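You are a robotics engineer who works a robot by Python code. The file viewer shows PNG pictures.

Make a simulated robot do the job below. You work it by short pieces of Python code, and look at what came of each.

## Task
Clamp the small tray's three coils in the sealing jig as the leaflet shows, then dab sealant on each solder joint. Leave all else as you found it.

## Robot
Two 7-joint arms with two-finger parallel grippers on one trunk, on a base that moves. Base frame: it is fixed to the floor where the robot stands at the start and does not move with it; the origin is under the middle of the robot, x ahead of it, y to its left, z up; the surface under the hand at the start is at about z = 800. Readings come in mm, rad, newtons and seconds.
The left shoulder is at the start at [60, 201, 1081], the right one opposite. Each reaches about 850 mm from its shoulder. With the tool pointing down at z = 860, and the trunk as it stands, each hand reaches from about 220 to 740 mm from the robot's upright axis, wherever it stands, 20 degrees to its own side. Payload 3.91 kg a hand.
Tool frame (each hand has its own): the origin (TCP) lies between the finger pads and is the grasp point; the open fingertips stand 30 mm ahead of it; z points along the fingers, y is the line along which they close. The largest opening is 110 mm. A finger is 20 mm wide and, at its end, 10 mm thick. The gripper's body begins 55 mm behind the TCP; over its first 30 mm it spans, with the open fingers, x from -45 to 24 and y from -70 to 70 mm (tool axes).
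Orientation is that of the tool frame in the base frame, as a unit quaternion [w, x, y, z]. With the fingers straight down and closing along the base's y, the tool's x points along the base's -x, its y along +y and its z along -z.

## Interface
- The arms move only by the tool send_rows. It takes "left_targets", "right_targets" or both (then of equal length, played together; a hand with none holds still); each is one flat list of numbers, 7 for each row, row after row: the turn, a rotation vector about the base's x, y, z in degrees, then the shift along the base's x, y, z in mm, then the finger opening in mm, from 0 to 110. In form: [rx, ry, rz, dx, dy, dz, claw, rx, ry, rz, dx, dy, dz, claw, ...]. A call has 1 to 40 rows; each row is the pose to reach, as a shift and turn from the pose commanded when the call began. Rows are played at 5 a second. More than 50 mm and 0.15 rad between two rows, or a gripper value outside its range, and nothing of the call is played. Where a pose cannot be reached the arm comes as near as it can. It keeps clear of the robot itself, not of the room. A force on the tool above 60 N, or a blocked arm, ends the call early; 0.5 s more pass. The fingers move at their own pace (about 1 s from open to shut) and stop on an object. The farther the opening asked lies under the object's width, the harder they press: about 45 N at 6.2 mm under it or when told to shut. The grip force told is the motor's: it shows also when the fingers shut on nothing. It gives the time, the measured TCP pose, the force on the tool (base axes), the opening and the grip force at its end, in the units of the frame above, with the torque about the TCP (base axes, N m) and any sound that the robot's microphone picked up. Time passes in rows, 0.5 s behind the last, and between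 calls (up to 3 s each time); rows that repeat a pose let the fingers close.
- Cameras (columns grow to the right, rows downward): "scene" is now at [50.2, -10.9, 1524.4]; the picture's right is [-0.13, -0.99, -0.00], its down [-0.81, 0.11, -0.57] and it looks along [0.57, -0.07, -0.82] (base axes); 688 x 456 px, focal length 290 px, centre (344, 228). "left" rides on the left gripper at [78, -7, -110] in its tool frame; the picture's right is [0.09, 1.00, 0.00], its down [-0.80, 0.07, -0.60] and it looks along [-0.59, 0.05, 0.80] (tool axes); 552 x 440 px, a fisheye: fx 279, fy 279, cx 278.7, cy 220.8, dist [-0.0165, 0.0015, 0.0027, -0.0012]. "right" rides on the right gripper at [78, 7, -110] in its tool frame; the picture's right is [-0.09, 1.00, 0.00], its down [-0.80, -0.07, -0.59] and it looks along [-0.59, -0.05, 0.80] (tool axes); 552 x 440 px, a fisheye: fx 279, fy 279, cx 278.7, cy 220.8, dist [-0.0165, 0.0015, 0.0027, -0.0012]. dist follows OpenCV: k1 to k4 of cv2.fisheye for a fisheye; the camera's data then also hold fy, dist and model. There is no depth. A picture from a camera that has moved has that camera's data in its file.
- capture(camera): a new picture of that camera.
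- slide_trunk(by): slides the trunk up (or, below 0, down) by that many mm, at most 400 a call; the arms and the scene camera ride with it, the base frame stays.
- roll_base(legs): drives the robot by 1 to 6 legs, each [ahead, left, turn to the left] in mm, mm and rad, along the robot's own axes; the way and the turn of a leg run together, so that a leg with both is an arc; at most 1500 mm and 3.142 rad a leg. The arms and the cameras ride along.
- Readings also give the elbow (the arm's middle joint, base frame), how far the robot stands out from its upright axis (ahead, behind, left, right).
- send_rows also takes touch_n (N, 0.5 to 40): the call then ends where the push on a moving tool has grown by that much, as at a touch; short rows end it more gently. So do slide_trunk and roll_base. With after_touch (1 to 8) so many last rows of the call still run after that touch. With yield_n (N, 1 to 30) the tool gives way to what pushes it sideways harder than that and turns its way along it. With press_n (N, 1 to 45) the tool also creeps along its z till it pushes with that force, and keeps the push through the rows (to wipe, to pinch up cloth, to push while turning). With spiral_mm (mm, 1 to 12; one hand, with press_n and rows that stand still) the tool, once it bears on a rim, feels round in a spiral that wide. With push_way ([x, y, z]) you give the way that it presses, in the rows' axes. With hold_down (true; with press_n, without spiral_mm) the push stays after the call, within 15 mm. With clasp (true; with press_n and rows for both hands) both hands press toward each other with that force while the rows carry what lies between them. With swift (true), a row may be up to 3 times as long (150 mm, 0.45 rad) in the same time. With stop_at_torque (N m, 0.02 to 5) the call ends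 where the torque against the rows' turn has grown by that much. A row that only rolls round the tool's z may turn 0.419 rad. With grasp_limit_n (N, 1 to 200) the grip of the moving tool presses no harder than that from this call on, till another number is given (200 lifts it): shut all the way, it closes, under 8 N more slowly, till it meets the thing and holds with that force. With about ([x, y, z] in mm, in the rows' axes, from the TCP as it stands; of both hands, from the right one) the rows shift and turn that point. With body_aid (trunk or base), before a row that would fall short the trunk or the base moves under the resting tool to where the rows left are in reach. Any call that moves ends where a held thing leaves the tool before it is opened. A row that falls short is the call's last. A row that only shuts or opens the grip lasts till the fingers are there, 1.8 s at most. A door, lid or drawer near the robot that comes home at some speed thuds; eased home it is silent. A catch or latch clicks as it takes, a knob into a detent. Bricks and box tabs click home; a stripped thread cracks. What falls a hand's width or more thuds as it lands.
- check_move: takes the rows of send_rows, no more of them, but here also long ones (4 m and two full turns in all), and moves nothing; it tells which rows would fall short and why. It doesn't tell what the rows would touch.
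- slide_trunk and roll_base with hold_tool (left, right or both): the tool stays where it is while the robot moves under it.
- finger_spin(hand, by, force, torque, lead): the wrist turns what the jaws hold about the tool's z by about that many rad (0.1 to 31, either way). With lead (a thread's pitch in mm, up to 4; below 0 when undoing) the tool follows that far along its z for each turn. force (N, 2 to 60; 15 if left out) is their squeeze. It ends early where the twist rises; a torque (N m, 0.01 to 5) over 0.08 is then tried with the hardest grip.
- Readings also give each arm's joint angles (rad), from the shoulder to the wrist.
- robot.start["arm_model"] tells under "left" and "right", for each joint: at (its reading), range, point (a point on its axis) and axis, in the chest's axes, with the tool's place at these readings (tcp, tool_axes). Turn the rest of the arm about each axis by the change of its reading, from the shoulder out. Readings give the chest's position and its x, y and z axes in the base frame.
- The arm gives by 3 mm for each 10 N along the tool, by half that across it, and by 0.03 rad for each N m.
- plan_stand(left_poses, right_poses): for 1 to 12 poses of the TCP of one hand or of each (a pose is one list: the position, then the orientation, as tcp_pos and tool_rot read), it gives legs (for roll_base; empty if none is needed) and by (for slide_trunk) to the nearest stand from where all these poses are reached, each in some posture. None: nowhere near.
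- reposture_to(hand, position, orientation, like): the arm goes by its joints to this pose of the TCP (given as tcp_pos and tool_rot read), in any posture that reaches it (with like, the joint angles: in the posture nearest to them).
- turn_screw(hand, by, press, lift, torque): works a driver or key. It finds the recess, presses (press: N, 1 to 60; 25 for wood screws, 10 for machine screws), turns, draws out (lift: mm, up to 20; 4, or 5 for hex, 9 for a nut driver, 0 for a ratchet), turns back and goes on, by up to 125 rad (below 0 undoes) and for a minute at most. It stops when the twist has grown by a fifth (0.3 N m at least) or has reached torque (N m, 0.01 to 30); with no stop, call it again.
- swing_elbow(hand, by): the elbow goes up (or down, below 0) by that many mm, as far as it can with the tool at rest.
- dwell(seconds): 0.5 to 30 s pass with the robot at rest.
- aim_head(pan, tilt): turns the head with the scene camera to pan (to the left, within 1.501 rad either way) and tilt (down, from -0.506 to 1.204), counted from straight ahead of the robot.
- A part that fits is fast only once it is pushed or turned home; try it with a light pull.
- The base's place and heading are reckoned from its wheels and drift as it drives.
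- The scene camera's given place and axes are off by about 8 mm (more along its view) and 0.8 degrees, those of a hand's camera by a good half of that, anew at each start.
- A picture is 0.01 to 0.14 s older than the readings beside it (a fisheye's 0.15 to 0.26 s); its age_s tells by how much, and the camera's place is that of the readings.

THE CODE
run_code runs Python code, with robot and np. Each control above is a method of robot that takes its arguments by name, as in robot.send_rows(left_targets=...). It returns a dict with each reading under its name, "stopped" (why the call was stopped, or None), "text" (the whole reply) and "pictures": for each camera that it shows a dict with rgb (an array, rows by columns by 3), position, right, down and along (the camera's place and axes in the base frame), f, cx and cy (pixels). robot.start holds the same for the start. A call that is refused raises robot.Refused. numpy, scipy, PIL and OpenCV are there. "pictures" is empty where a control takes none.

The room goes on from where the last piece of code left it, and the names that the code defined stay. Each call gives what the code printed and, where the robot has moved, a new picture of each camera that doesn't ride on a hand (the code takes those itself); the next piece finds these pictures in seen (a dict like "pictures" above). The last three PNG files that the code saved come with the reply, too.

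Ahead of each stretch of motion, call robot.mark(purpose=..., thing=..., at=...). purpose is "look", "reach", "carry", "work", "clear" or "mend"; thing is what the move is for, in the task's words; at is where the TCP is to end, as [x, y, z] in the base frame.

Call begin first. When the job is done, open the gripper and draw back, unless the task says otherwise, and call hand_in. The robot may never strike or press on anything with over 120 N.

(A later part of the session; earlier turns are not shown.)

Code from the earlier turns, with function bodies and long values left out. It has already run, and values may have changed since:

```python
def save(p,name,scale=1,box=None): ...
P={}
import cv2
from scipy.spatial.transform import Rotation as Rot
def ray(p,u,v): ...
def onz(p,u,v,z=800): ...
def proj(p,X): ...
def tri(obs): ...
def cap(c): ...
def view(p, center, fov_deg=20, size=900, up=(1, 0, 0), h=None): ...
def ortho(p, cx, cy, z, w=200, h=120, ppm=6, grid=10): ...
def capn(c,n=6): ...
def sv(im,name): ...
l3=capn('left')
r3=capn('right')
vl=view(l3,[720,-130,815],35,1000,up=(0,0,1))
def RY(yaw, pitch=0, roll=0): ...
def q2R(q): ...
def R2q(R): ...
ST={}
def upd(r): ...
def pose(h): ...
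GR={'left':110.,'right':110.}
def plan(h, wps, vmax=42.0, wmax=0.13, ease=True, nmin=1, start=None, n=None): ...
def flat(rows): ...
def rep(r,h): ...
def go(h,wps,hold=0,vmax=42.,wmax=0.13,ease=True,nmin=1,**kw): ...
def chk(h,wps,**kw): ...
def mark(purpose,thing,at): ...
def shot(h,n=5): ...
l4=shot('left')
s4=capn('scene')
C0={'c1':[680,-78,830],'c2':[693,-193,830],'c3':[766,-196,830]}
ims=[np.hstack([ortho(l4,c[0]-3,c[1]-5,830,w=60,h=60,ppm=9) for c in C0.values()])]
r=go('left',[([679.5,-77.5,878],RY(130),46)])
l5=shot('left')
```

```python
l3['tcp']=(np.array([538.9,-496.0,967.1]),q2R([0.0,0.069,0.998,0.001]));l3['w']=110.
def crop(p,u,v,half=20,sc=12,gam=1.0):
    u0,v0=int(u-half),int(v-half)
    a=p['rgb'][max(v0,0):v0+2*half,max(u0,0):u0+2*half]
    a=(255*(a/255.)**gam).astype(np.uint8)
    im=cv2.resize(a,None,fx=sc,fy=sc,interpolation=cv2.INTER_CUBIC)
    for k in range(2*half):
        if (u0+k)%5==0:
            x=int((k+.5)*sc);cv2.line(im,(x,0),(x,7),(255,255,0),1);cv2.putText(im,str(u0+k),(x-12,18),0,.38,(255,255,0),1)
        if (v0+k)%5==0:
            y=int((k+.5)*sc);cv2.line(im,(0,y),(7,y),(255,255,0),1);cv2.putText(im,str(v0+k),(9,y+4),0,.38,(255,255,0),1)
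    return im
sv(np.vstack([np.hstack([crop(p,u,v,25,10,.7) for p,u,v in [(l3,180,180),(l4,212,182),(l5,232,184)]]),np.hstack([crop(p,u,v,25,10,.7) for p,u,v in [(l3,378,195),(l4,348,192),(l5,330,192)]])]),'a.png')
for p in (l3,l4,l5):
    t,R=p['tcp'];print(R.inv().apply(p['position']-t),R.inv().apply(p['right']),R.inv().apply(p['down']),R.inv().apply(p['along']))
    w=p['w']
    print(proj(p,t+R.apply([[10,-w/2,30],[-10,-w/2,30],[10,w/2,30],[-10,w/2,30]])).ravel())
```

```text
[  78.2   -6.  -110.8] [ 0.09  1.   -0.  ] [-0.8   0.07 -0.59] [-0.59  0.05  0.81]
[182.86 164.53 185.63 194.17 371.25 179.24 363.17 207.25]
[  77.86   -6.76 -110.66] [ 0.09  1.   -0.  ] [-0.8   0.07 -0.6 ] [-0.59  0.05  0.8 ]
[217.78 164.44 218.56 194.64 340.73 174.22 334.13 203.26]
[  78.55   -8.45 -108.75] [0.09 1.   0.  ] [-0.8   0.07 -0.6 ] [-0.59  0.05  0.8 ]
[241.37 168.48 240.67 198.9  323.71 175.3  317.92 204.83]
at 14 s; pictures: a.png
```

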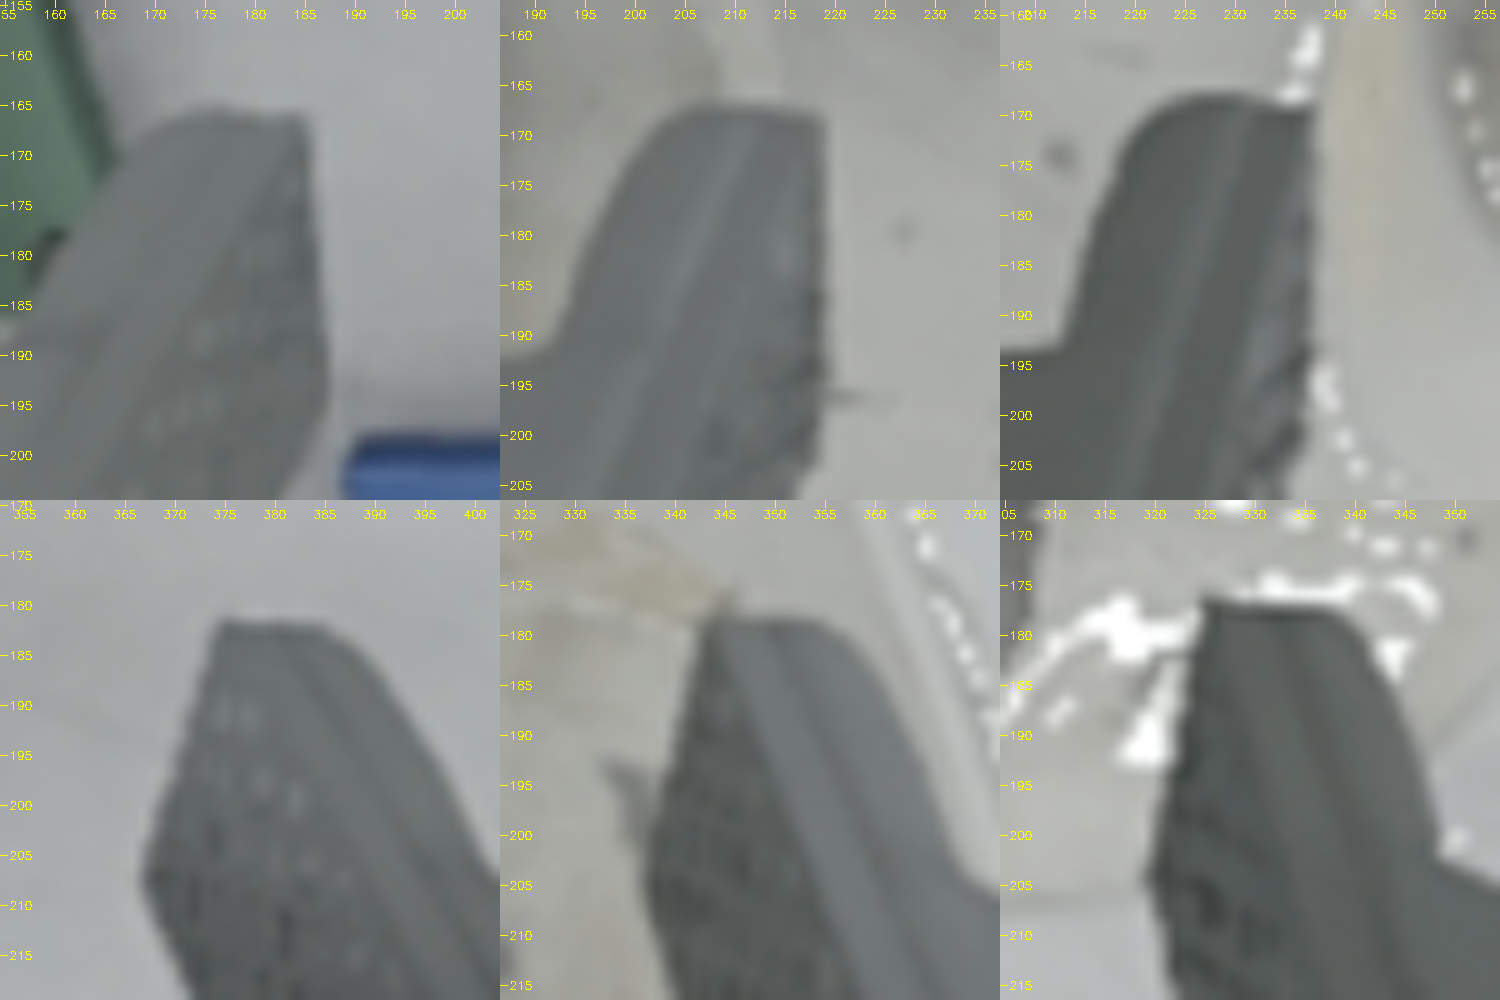

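```python
for i in range(3):
    r_=robot.capture(camera='left');p=r_['pictures']['left'];print(p['position'],p['right'].tolist(),p['down'].tolist(),p['along'].tolist())
print(r_['text'],r_['taken'])
print(l5['position'],l5['right'].tolist(),l5['down'].tolist(),l5['along'].tolist())
print(r['text'])
for h,p,t,q in [('left',P['left'],robot.start['left_tcp_pos'],robot.start['left_tool_rot']),('right',P['right'],robot.start['right_tcp_pos'],robot.start['right_tool_rot']),('right',r3,[451.3,-890.2,1015.2],[-0.001,0.069,0.998,0.002]),('right',r3,ST['right_tcp_pos'],ST['right_tool_rot'])]:
    R=q2R(q);print(h,t,q,R.inv().apply(p['position']-t),[np.round(R.inv().apply(p[k]),4).tolist() for k in('right','down','along')])
```

```text
[ 736.3 -131.4  987.9] [-0.7056, -0.7086, 0.0012] [-0.5689, 0.5674, 0.5953] [-0.4224, 0.4194, -0.8035]
[ 736.3 -131.4  987.9] [-0.7056, -0.7086, 0.0012] [-0.5689, 0.5674, 0.5953] [-0.4224, 0.4194, -0.8035]
[ 736.3 -131.4  987.9] [-0.7056, -0.7086, 0.0012] [-0.5689, 0.5674, 0.5953] [-0.4224, 0.4194, -0.8035]
taken 
[ 736.3 -131.4  987.9] [-0.7056, -0.7086, 0.0012] [-0.5689, 0.5674, 0.5953] [-0.4224, 0.4194, -0.8035]
clock: 13.6
left_tcp_pos: [679.3, -76.8, 879.1]
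left_tool_rot: [0.001, 0.906, -0.423, 0.0]
left_force: [0.2, -0.9, 0.4]
left_moment: [0.0, -0.02, 0.0]
left_gripper_width: 46.1
left_grasp_force: 0.1
left_joint angles: [0.305, 0.908, -0.557, 1.086, 0.175, 1.016, 1.707]
left_elbow: [452.8, -216.0, 1247.0]
right_tcp_pos: [450.9, -888.7, 1015.4]
right_tool_rot: [-0.001, 0.069, 0.998, 0.001]
right_force: [1.0, 0.0, -0.6]
right_moment: [0.0, 0.01, -0.03]
right_gripper_width: 110.1
right_grasp_force: 0.0
right_joint angles: [0.159, 0.234, -0.019, 1.864, -0.403, 1.018, 0.033]
right_elbow: [183.9, -857.2, 1386.7]
left joints allow a turn about the tool's z of: [5.236, -1.571]
trunk travel left (down, up): [-525.0, 65.0]
robot x, y, heading: [94.5, -520.8, -0.133]
stands out: [608.0, 287.0, 577.0, 388.0]
chest position: [96.1, -519.6, 1081.2]
chest axes: [[0.9905, -0.1374, -0.002], [0.1374, 0.9905, -0.0003], [0.002, 0.0001, 1.0]]
head pan, tilt: [0.0, 0.852]
left [437.6, 85.5, 968.2] [-0.001, 0.0, 1.0, -0.001] [  79.12   -7.92 -108.83] [[0.0884, 0.9961, -0.0001], [-0.8009, 0.071, -0.5945], [-0.5922, 0.0526, 0.804]]
right [405.7, -317.2, 1016.7] [-0.002, -0.001, 1.0, -0.001] [  78.42    8.14 -108.5 ] [[-0.0906, 0.9958, -0.0029], [-0.7992, -0.0744, -0.5966], [-0.5943, -0.0518, 0.8025]]
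right [451.3, -890.2, 1015.2] [-0.001, 0.069, 0.998, 0.002] [  76.68    7.68 -110.  ] [[-0.088, 0.9961, 0.0026], [-0.8002, -0.0692, -0.5957], [-0.5932, -0.0545, 0.8032]]
right [450.9, -888.7, 1015.4] [-0.001, 0.069, 0.998, 0.001] [  76.06    6.02 -109.83] [[-0.088, 0.9961, 0.0007], [-0.8003, -0.0704, -0.5954], [-0.5931, -0.0529, 0.8033]]
at 14 s; pictures: none, as the robot has not moved
```

```python
def enh(im,lo=70,hi=200): return np.clip((im.astype(float)-lo)*255/(hi-lo),0,255).astype(np.uint8)
sv(enh(ortho(l4,710,-140,820,w=220,h=220,ppm=5),80,170),'a.png')
sv(enh(ortho(l5,710,-140,820,w=220,h=220,ppm=5),90,190),'b.png')
sv(enh(ortho(l3,710,-140,820,w=220,h=220,ppm=5),90,190),'c.png')
```

```text
at 14 s; pictures: a.png, b.png, c.png
```

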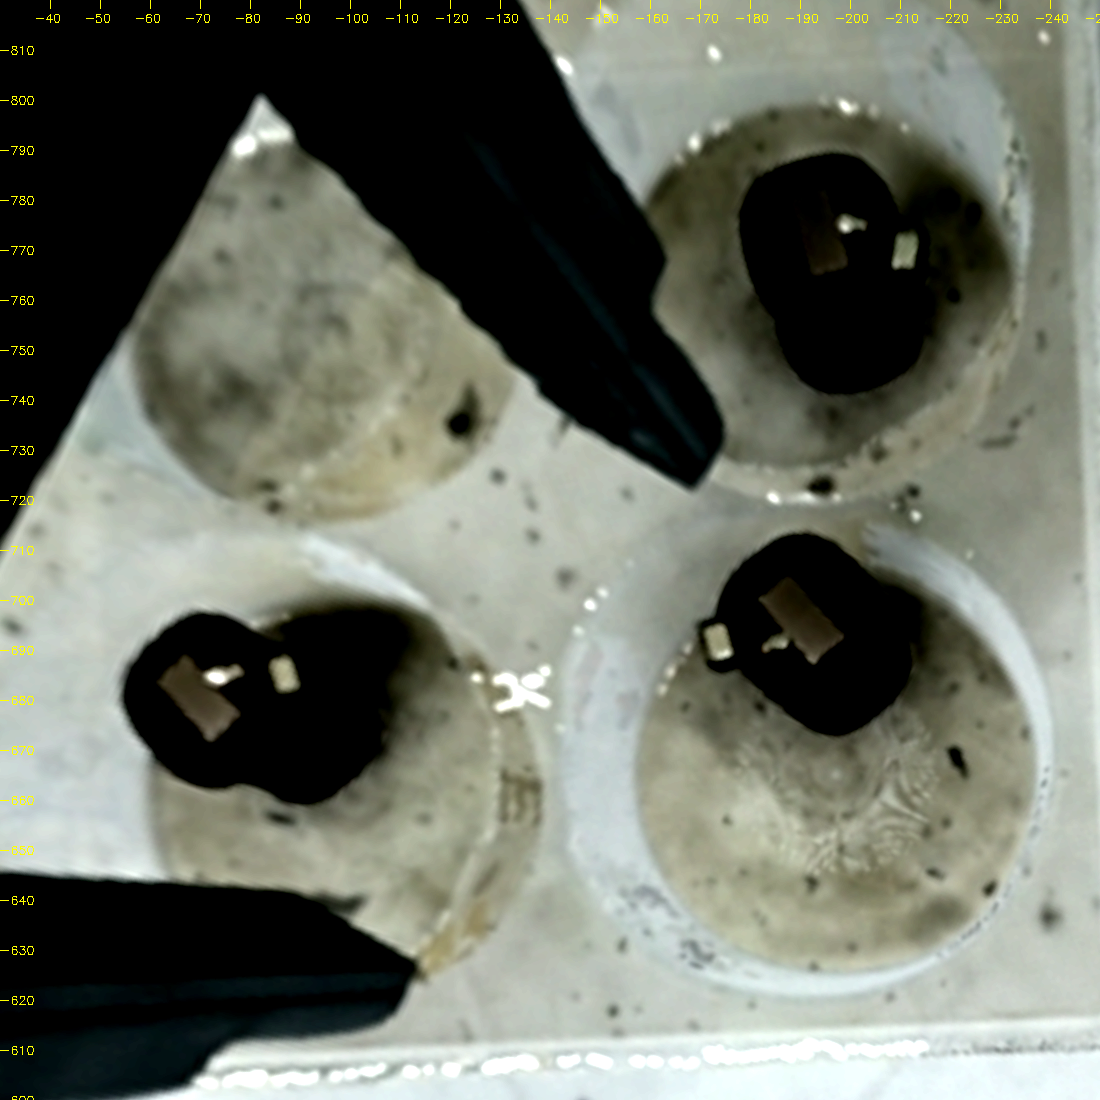

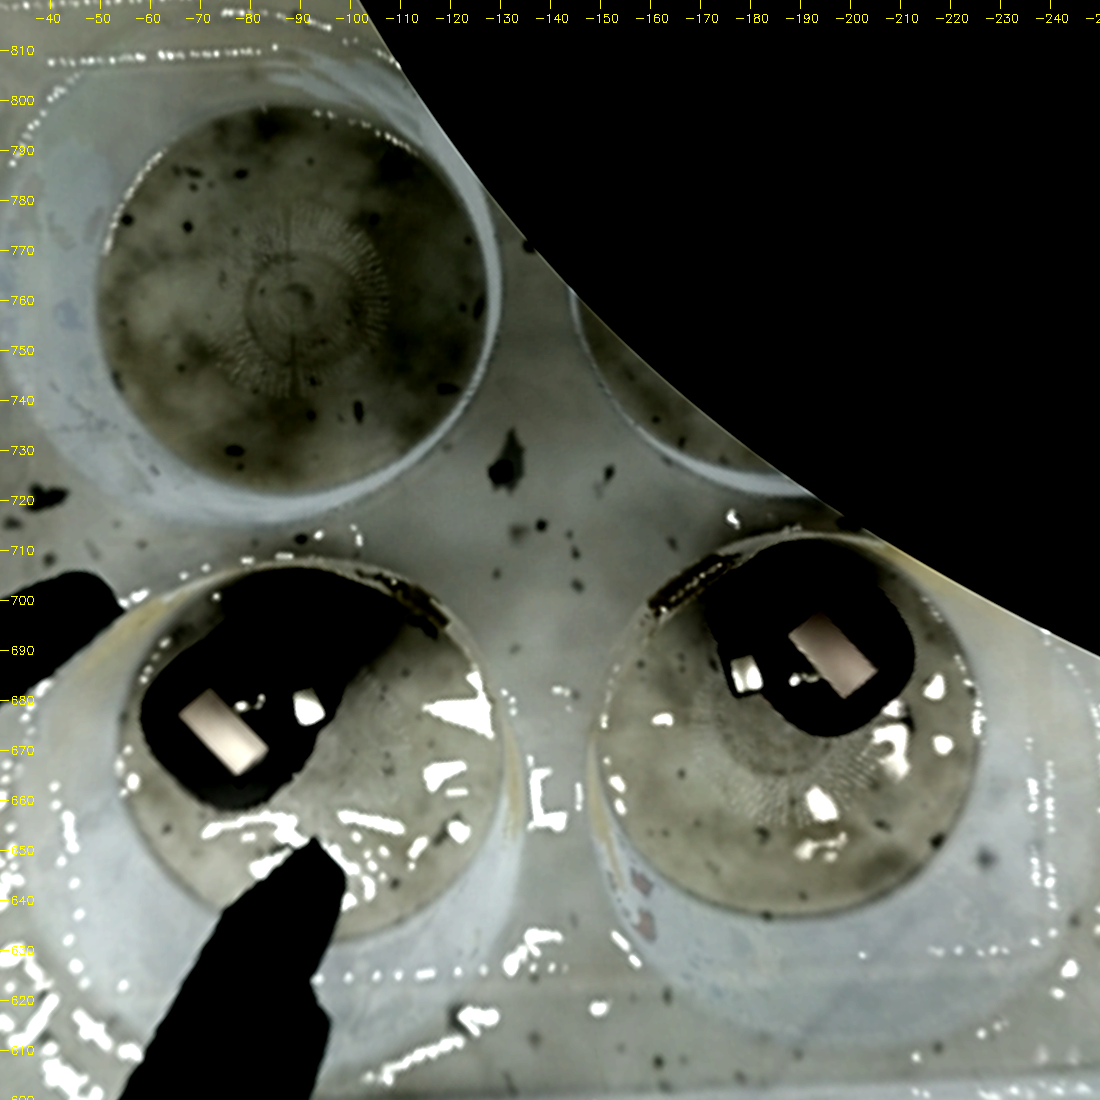

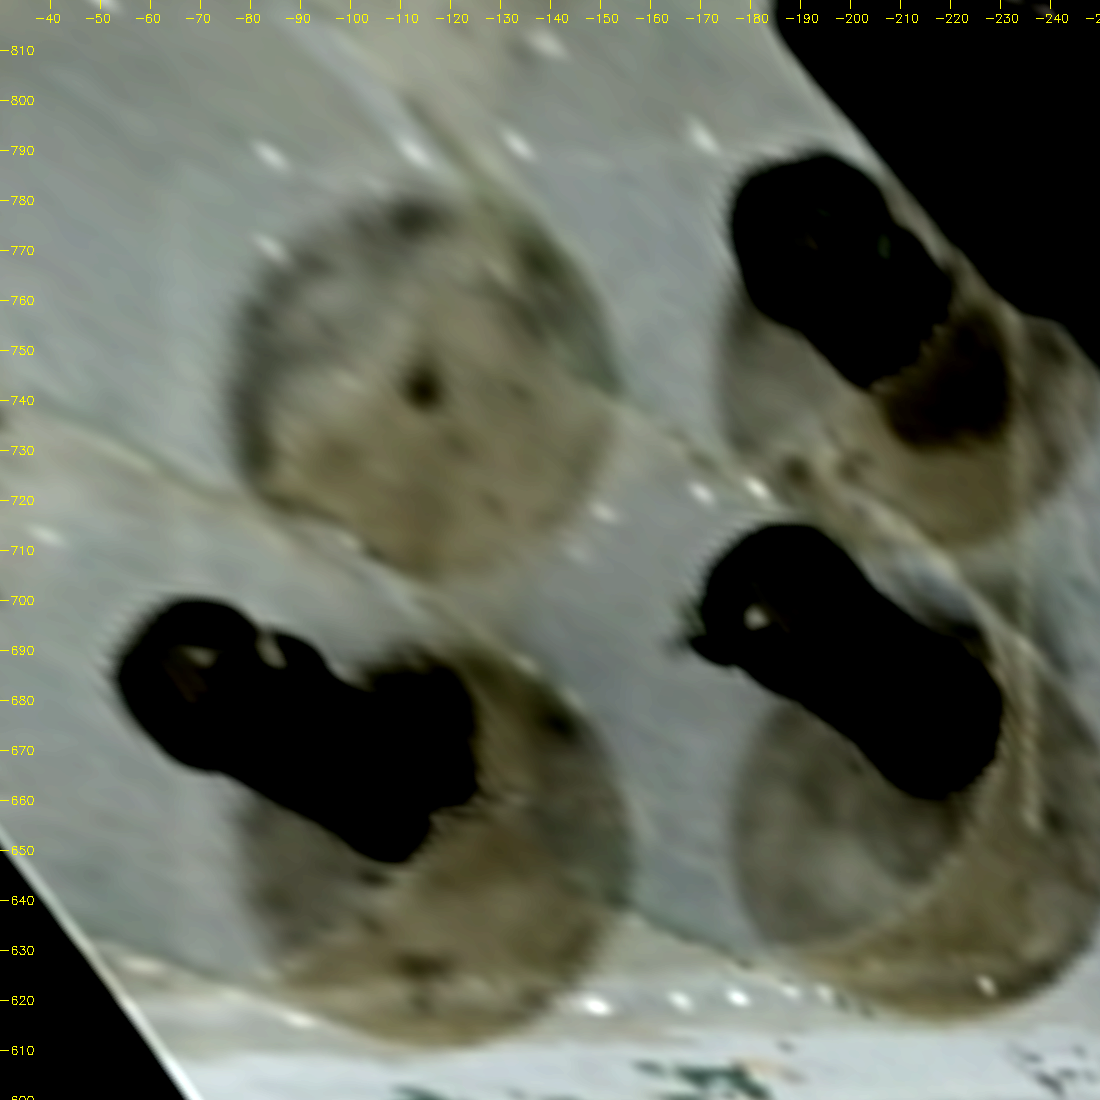

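```python
from scipy.optimize import least_squares
def o2px(p,cx,cy,z,w,h,ppm,u,v):
    W,H=int(w*ppm),int(h*ppm)
    return proj(p,[cx+(H/2-v)/ppm,cy-(u-W/2)/ppm,z])[0]
V={'l3':l3,'l4':l4,'l5':l5}
OBS={}
def add(name,vn,uv,sig=0.4): OBS.setdefault(name,{})[vn]=(np.array(uv,float),sig)
def addo(name,vn,args,u,v,sig=0.4): add(name,vn,o2px(V[vn],*args,u,v),sig)
A=(710,-140,820,220,220,5)
for n,a,b,c in [('sp1',(460,423),(503,472),(423,388)),('sp2',(498,476),(542,525),None),('sp3',(533,536),(578,586),None),('sp4',(628,493),(673,543),None),('sp5',(990,888),(937,842),None),('sp6',(1050,916),(986,858),None),('sp7',(565,577),(518,533),None),('sp8',(612,1010),(659,1062),None),('sp9',(822,486),None,(797,472))]:
    for vn,uv in zip(('l4','l5','l3'),(a,b,c)):
        if uv: addo(n,vn,A,*uv,sig=.5)
addo('c1','l4',(677,-83,830,60,60,9),220.75,259.25);addo('c2','l4',(690,-198,830,60,60,9),222.25,238.25);addo('c3','l4',(763,-201,830,60,60,9),223.25,233)
addo('c1','l5',(680,-78,826,60,60,9),259,303.25);addo('c2','l5',(693,-193,826,60,60,9),281.75,286.5)
for k,ul in {'c1':(312,442),'c2':(556,582),'c3':(752,515)}.items():
    add(k,'l3',proj(l3,onz(vl,*ul,826))[0],.8)
FING=[(110,1,-1,185.0,165.8),(110,-1,-1,187.6,194.3),(110,1,1,374.3,181.3),(110,-1,1,366.4,207.7),(70,1,-1,219.2,167.8),(70,1,1,342.8,178.2),(70,-1,1,336.7,205.3),(46.1,1,-1,238.5,169.0),(46.1,1,1,324.8,176.2),(46.1,-1,1,319.0,204.3)]
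def ortn(M):
    U,_,Vt=np.linalg.svd(M);return U@Vt
MNT={'left':(np.array([78.,-7,-110]),ortn(np.array([[0.0884,0.9961,0],[-0.8009,0.071,-0.5945],[-0.5922,0.0526,0.804]]).T)),
     'right':(np.array([78.,7,-110]),ortn(np.array([[-0.0884,0.9961,0],[-0.8009,-0.071,-0.5945],[-0.5922,-0.0526,0.804]]).T))}
def toolpose(p,h='left'):
    # tool pose from camera data and TCP reading, averaged
    Rc=ortn(np.array([p['right'],p['down'],p['along']]).T);Rt=Rc@MNT[h][1].T
    t=np.array(p['position'])-Rt@MNT[h][0]
    if 'tcp' in p:
        t=(t+p['tcp'][0])/2
        Ra=Rot.from_matrix(Rt);Rt=(Rot.from_rotvec((p['tcp'][1]*Ra.inv()).as_rotvec()*.35)*Ra).as_matrix()
    return t,Rt
def mk(p,t,Rt,m,h='left'):
    q={k:v for k,v in p.items()}
    Rc=Rt@Rot.from_rotvec(m[3:6]).as_matrix()@MNT[h][1]
    q['position']=t+Rt@(MNT[h][0]+m[:3]);q['right'],q['down'],q['along']=Rc.T
    q['t']=t;q['Rt']=Rt
    return q
CAL={'left':np.zeros(6),'right':np.zeros(6)}
def cal(p,h='left'): return mk(p,*toolpose(p,h),CAL[h],h)
def toolcam(p,h='left'): return mk(p,np.zeros(3),np.eye(3),CAL[h],h)
HAND={}
def ba(verbose=True):
    vn=list(V);names=[n for n in OBS if len(OBS[n])>1]
    tp={v:toolpose(V[v],HAND.get(v,'left')) for v in vn}
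    X0=[tri([(cal(V[v],HAND.get(v,'left')),*o[0]) for v,o in OBS[n].items()])[0] for n in names]
    x0=np.concatenate([CAL['left'],CAL['right'],[10,30,0],np.zeros(6*len(vn)),np.ravel(X0)])
    def unpack(x):
        ms={'left':x[:6],'right':x[6:12]};d=x[15:15+6*len(vn)].reshape(-1,6);X=x[15+6*len(vn):].reshape(-1,3)
        cams={v:mk(V[v],tp[v][0]+d[i,:3],Rot.from_rotvec(d[i,3:]).as_matrix()@tp[v][1],ms[HAND.get(v,'left')],HAND.get(v,'left')) for i,v in enumerate(vn)}
        return ms,x[12:15],d,X,cams
    def res(x):
        ms,fg,d,X,cams=unpack(x)
        o=[ms['left']/np.array([3,3,3,.007,.007,.007]),ms['right']/np.array([3,3,3,.007,.007,.007]),(fg-[10,30,0])/[.7,.5,.4],(d/np.array([.4,.4,.4,.001,.001,.001])).ravel()]
        for h,F in (('left',FING),('right',FINGR)):
            if not F: continue
            tc=mk(l5,np.zeros(3),np.eye(3),ms[h],h)
            F=np.array(F);o.append(((proj(tc,np.stack([F[:,1]*fg[0],F[:,2]*(F[:,0]/2+fg[2]),np.full(len(F),fg[1])],1))-F[:,3:5])/.4).ravel())
        for i,n in enumerate(names):
            for v,(uv,sg) in OBS[n].items(): o.append((proj(cams[v],X[i])[0]-uv)/sg)
        return np.concatenate(o)
    sol=least_squares(res,x0,loss='soft_l1',f_scale=2,x_scale='jac')
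    ms,fg,d,X,cams=unpack(sol.x);CAL.update(ms)
    sd=np.sqrt(np.diag(np.linalg.inv(sol.jac.T@sol.jac)))
    if verbose:
        print('mount L',ms['left'][:3],np.degrees(ms['left'][3:]),'sd',sd[:3],np.degrees(sd[3:6]),'finger',fg)
        print('mount R',ms['right'][:3],np.degrees(ms['right'][3:]),'cost',sol.cost,len(sol.fun))
        for i,n in enumerate(names): print(n,X[i],'sd',sd[15+6*len(vn)+3*i:][:3],'res',max(np.abs(proj(cams[v],X[i])[0]-o[0]).max() for v,o in OBS[n].items()).round(1))
    return dict(zip(names,X)),cams
FINGR=[]
PT,CAMS=ba()
```

```text
mount L [ 2.81 -1.81 -1.46] [-0.26 -0.37 -0.15] sd [0.89 0.49 0.96] [0.15 0.27 0.12] finger [ 9.68 30.04  1.16]
mount R [-0. -0. -0.] [0. 0. 0.] cost 20.123757472708395 107
sp1 [ 727.88 -131.69  836.12] sd [0.45 0.56 1.3 ] res 0.2
sp2 [ 718.1  -138.83  836.08] sd [0.44 0.55 1.31] res 0.0
sp3 [ 706.9  -145.46  836.15] sd [0.43 0.54 1.24] res 0.0
sp4 [ 714.86 -162.98  835.92] sd [0.44 0.57 1.2 ] res 0.2
sp5 [ 642.97 -228.72  803.02] sd [0.55 0.69 1.35] res 0.1
sp6 [ 637.16 -241.84  799.  ] sd [0.58 0.75 1.4 ] res 0.1
sp7 [ 711.4  -134.87  799.81] sd [0.47 0.58 1.62] res 0.0
sp8 [ 618.7  -160.53  835.94] sd [0.58 0.49 1.17] res 0.3
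sp9 [ 718.24 -198.08  830.73] sd [0.97 0.85 2.09] res 0.4
c1 [678.07 -78.36 830.4 ] sd [0.45 0.63 1.32] res 0.2
c2 [ 693.26 -194.43  830.87] sd [0.41 0.58 1.04] res 0.4
c3 [ 767.66 -197.11  829.6 ] sd [1.87 0.97 2.92] res 0.5
at 14 s; pictures: none, as the robot has not moved
```

```python
a=enh(ortho(CAMS['l4'],710,-140,836,w=220,h=220,ppm=5),80,170)
b=enh(ortho(CAMS['l5'],710,-140,836,w=220,h=220,ppm=5),90,190)
sv(a,'a.png');sv(b,'b.png')
sv(np.hstack([enh(ortho(CAMS['l4'],710,-140,802.5,w=220,h=220,ppm=4),30,170),enh(ortho(CAMS['l5'],710,-140,802.5,w=220,h=220,ppm=4),30,190)]),'c.png')
```

```text
at 14 s; pictures: a.png, b.png, c.png
```

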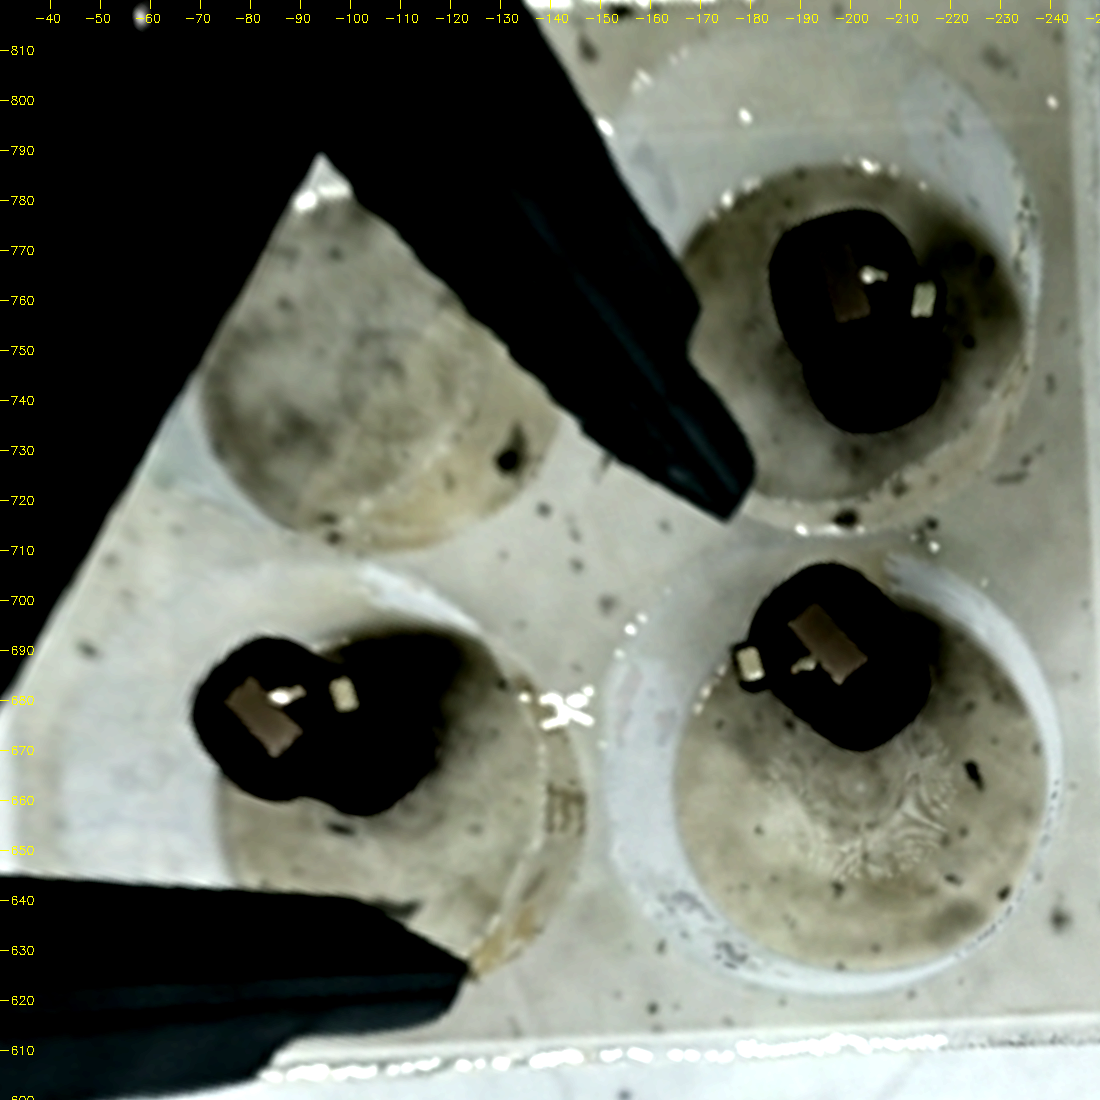

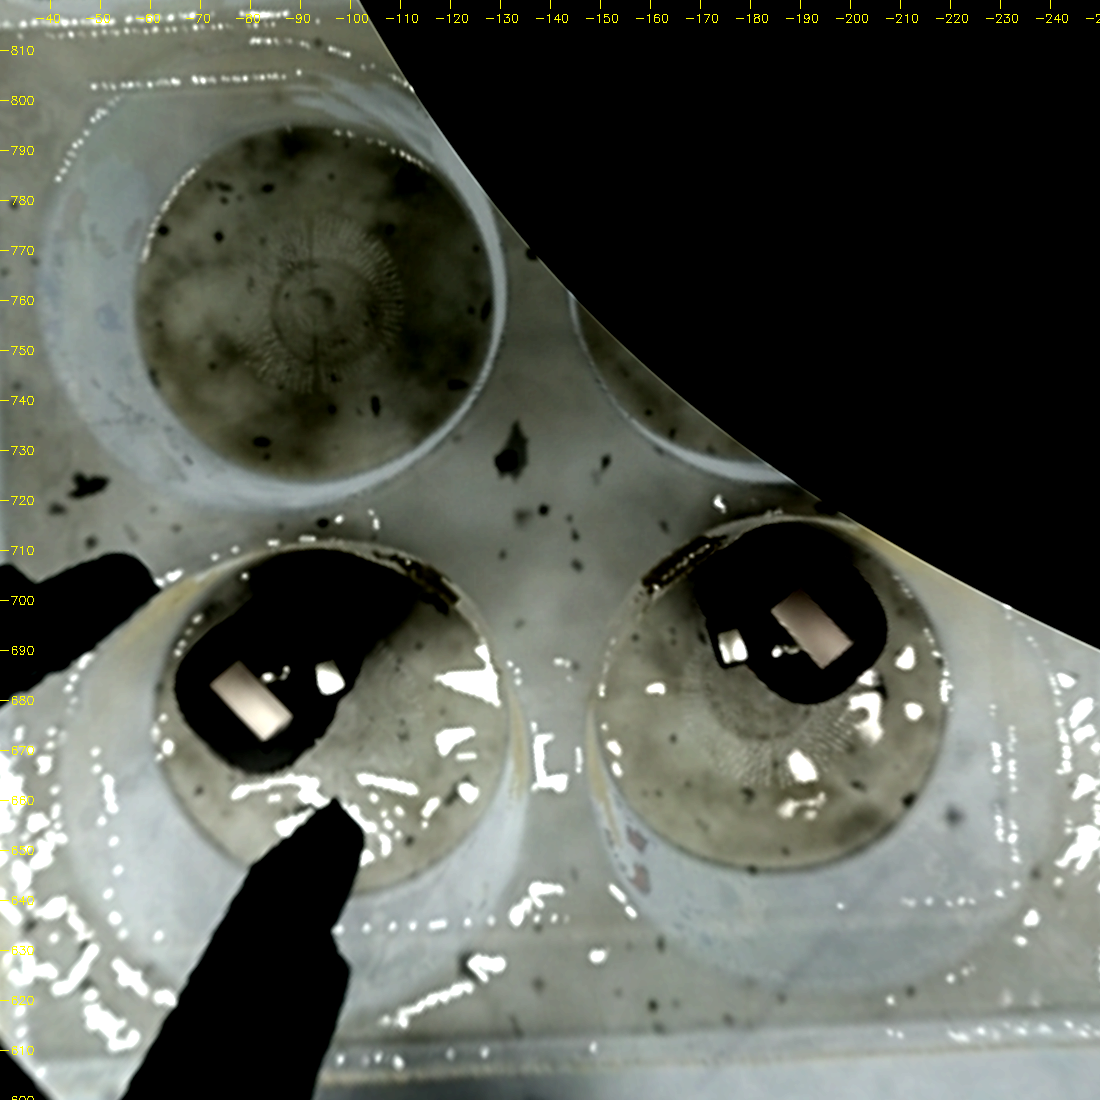

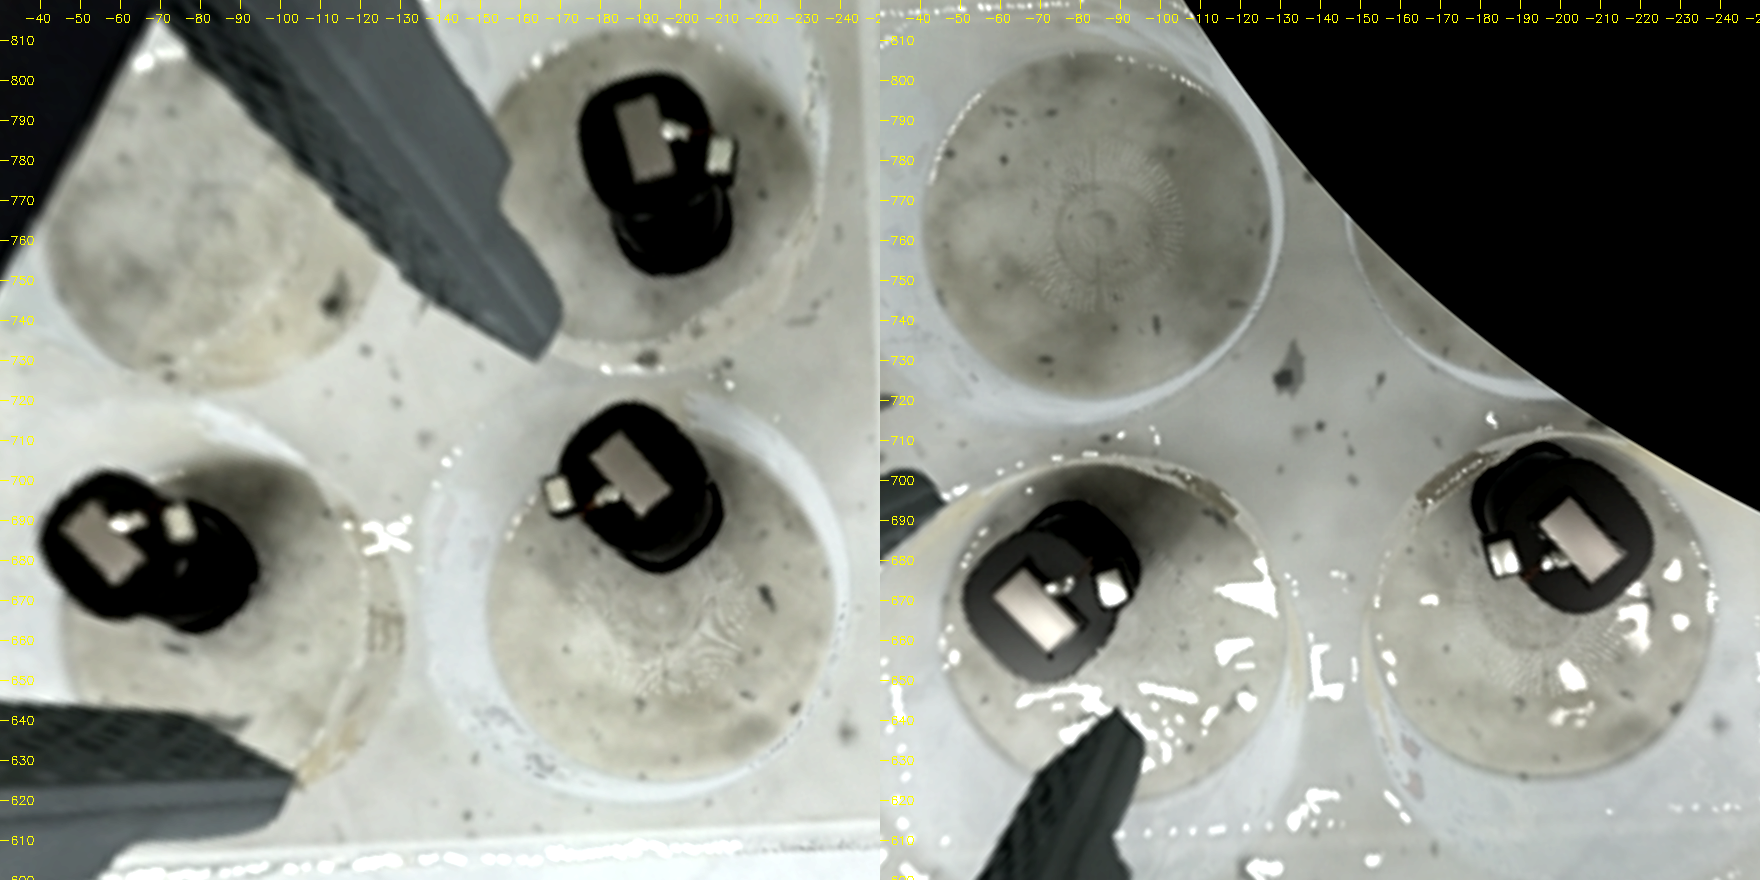

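```python
def lortho(p,c,yaw,z,w=50,h=50,ppm=12,gam=.75,step=5):
    # top view in a local frame: up = heading yaw, right = heading-90; ticks in mm
    W,H=int(w*ppm),int(h*ppm)
    uu,vv=np.meshgrid(np.arange(W),np.arange(H))
    f=np.array([np.cos(np.radians(yaw)),np.sin(np.radians(yaw)),0]);rt=np.array([f[1],-f[0],0])
    X=np.array([c[0],c[1],z])+((H/2-vv)/ppm)[...,None]*f+((uu-W/2)/ppm)[...,None]*rt
    m=proj(p,X.reshape(-1,3)).reshape(H,W,2).astype(np.float32)
    im=cv2.remap(p['rgb'],m[...,0],m[...,1],cv2.INTER_CUBIC)
    im=(255*(im/255.)**gam).astype(np.uint8).copy()
    if step:
      for i in np.arange(-int(w/2/step)*step,w/2,step):
        for j in np.arange(-int(h/2/step)*step,h/2,step):
            cv2.circle(im,(int(round(W/2+i*ppm)),int(round(H/2-j*ppm))),2 if (i==0 or j==0) else 1,(255,255,0) if (i==0 or j==0) else (0,255,255),-1)
    return im
sv(np.vstack([np.hstack([lortho(CAMS['l5'],PT['c1'],131,830),lortho(CAMS['l5'],PT['c2'],-51,830)]),np.hstack([lortho(CAMS['l4'],PT['c2'],-51,830),lortho(CAMS['l4'],PT['c3'],104,830)])]),'a.png')
```

```text
at 14 s; pictures: a.png
```

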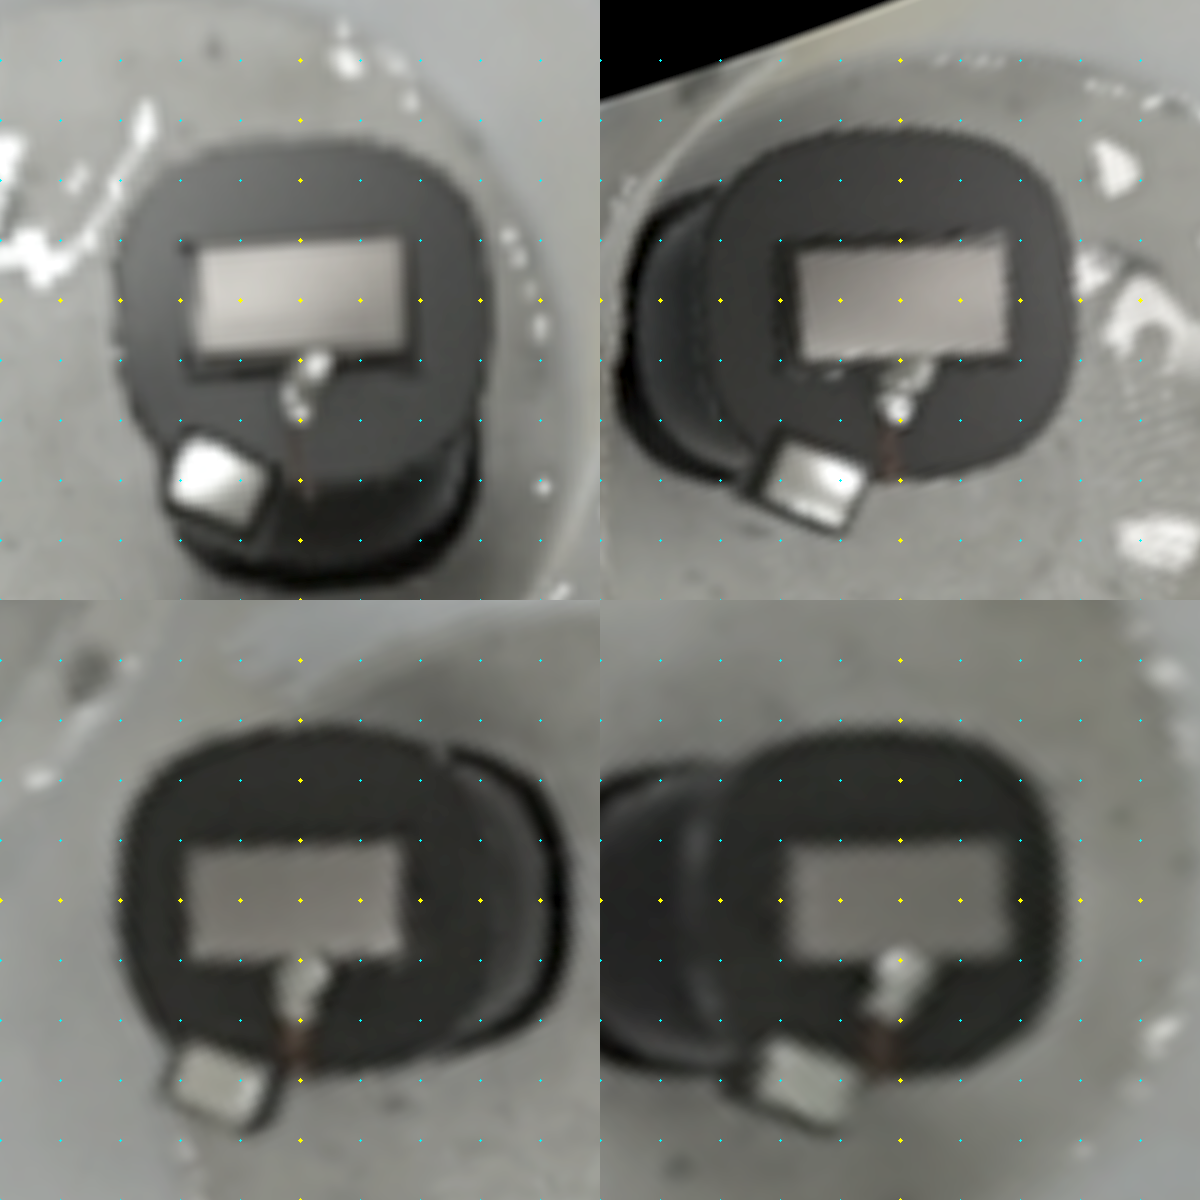

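```python
CMD={'left':(CAMS['l5']['t'].copy(),Rot.from_matrix(CAMS['l5']['Rt']))}
rc=cal(r3,'right');CMD['right']=((rc['t']+np.array([451.3,-890.2,1015.2])+np.array(ST['right_tcp_pos']))/3,Rot.from_matrix(rc['Rt']))
print(CMD['left'][0],CMD['left'][1].as_matrix().round(4).tolist())
def go(h,wps,hold=0,vmax=42.,wmax=0.13,ease=True,nmin=1,**kw):
    rows=plan(h,wps,vmax,wmax,ease,nmin,start=CMD[h])
    if hold: rows=np.vstack([rows]+[rows[-1:]]*hold)
    r=upd(robot.send_rows(**{h+'_targets':flat(rows)},**kw));GR[h]=wps[-1][2];rep(r,h)
    if r['stopped'] or 'press_n' in kw or 'yield_n' in kw: resync(h)
    else:
        CMD[h]=(np.array(wps[-1][0],float),wps[-1][1]);print('   meas-cmd',pose(h)[0]-CMD[h][0],np.degrees((pose(h)[1]*CMD[h][1].inv()).as_rotvec()))
    return r
def resync(h):
    p,R=pose(h);CMD[h]=(p,R)
def chk(h,wps,**kw):
    rows=plan(h,wps,start=CMD[h],**kw);print(len(rows),'rows');r=robot.check_move(**{h+'_targets':flat(rows)});print(r['text'][:900])
def dirv(a): return np.array([np.cos(np.radians(a)),np.sin(np.radians(a)),0.])
def Z(p,z): return np.array([p[0],p[1],z],float)
c1=PT['c1'].copy();Y1=134.
t=c1+dirv(Y1-90)*(6.5-20)
mark("reach","first coil in the small tray",Z(t,860))
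r=go('left',[(Z(t,870),RY(Y1),40),(Z(t,863.5),RY(Y1),40)],nmin=4)
r=go('left',[(Z(t,857),RY(Y1),40)],vmax=.45,ease=False,touch_n=1.5)
l6=shot('left');save(l6,'l.png',2)
sv(lortho(cal(l6),c1,Y1,830,w=100,h=80,ppm=10),'a.png');print(cal(l6)['t'])
```

```text
[679.94 -76.43 878.7 ] [[0.6429, -0.7659, -0.0013], [-0.7659, -0.6429, -0.0007], [-0.0002, 0.0014, -1.0]]
left t 15.0 pos [666.5 -88.3 863.4] yaw 133.7 zaxis [-0.004, 0.006, -1.0] F [0.7, -0.8, 0.5] M [-0.04, 0.0, 0.01] w 44.0 gf 0.0 stopped None
   ["left joints allow a turn about the tool's z of: [5.411, -1.571]"]
   meas-cmd [-1.86 -0.57 -0.1 ] [ 0.35  0.23 -0.26]
left t 16.5 pos [667.6 -88.9 860.8] yaw 133.7 zaxis [-0.004, 0.006, -1.0] F [-0.1, -0.5, 0.3] M [0.03, 0.01, 0.01] w 39.9 gf 0.0 stopped stopped in row 5 (left hand): the force on the tool changed by as much as was asked; the commanded pose now lies on the row's line, as far along as the tool got
   ["left joints allow a turn about the tool's z of: [5.411, -1.571]", "stopped in row 5 (left hand): the force on the tool changed by as much as was asked; the commanded pose now lies on the row's line, as far along as the tool got"]
[666.95 -88.31 861.17]
at 16 s; pictures: scene, l.png, a.png
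```

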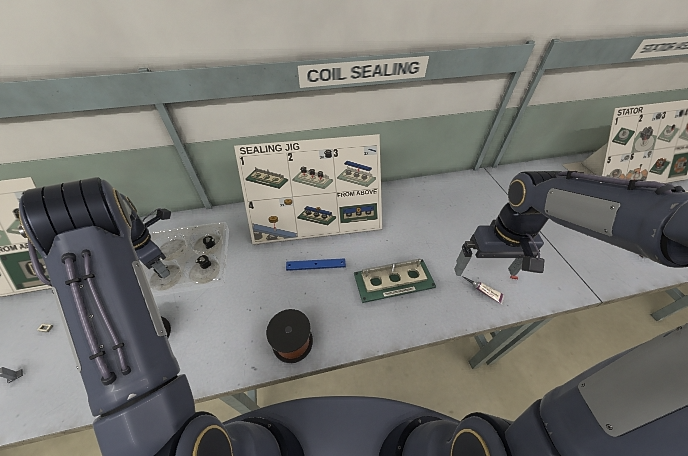

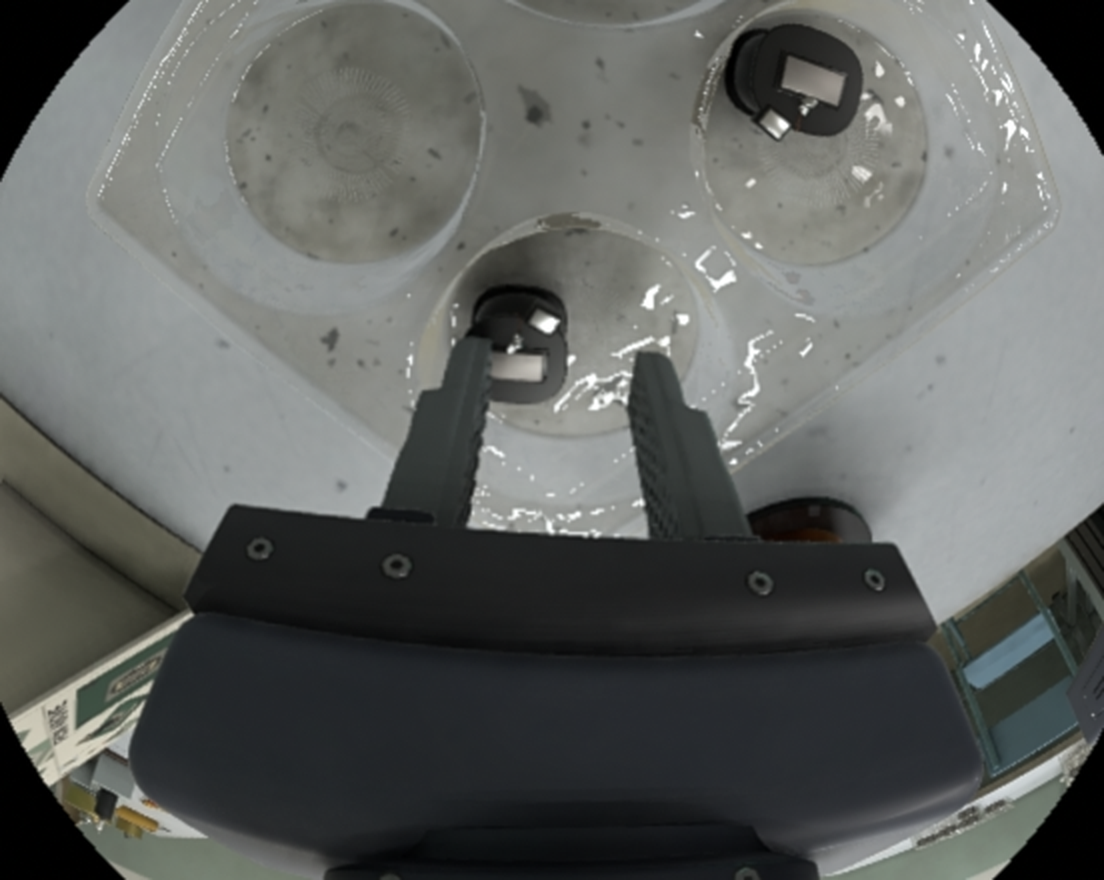

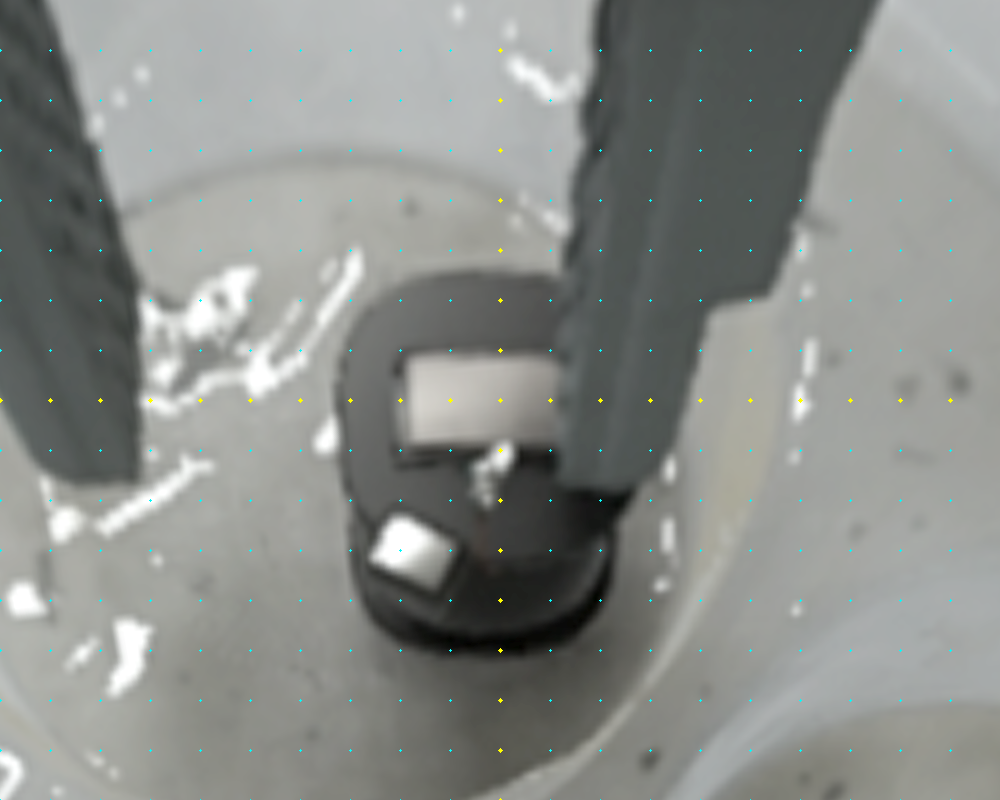

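```python
CMD['left']=(Z(t,861),RY(Y1))
t2=t-dirv(Y1-90)*11
mark("work","first coil in the small tray",Z(t2,860))
r=go('left',[(Z(t2,861),RY(Y1),40)],vmax=1.6,press_n=2)
l7=shot('left');save(l7,'l.png',2)
sv(lortho(cal(l7),c1,Y1,830.5,w=100,h=80,ppm=10),'a.png');print(cal(l7)['t'])
```

```text
left t 18.5 pos [659.4 -95.6 859.7] yaw 133.7 zaxis [-0.002, 0.01, -1.0] F [0.5, 0.3, 0.1] M [0.03, 0.0, -0.01] w 40.3 gf 0.2 stopped None
   ["left joints allow a turn about the tool's z of: [5.411, -1.571]"]
[659.91 -95.82 860.43]
at 19 s; pictures: scene, l.png, a.png
```

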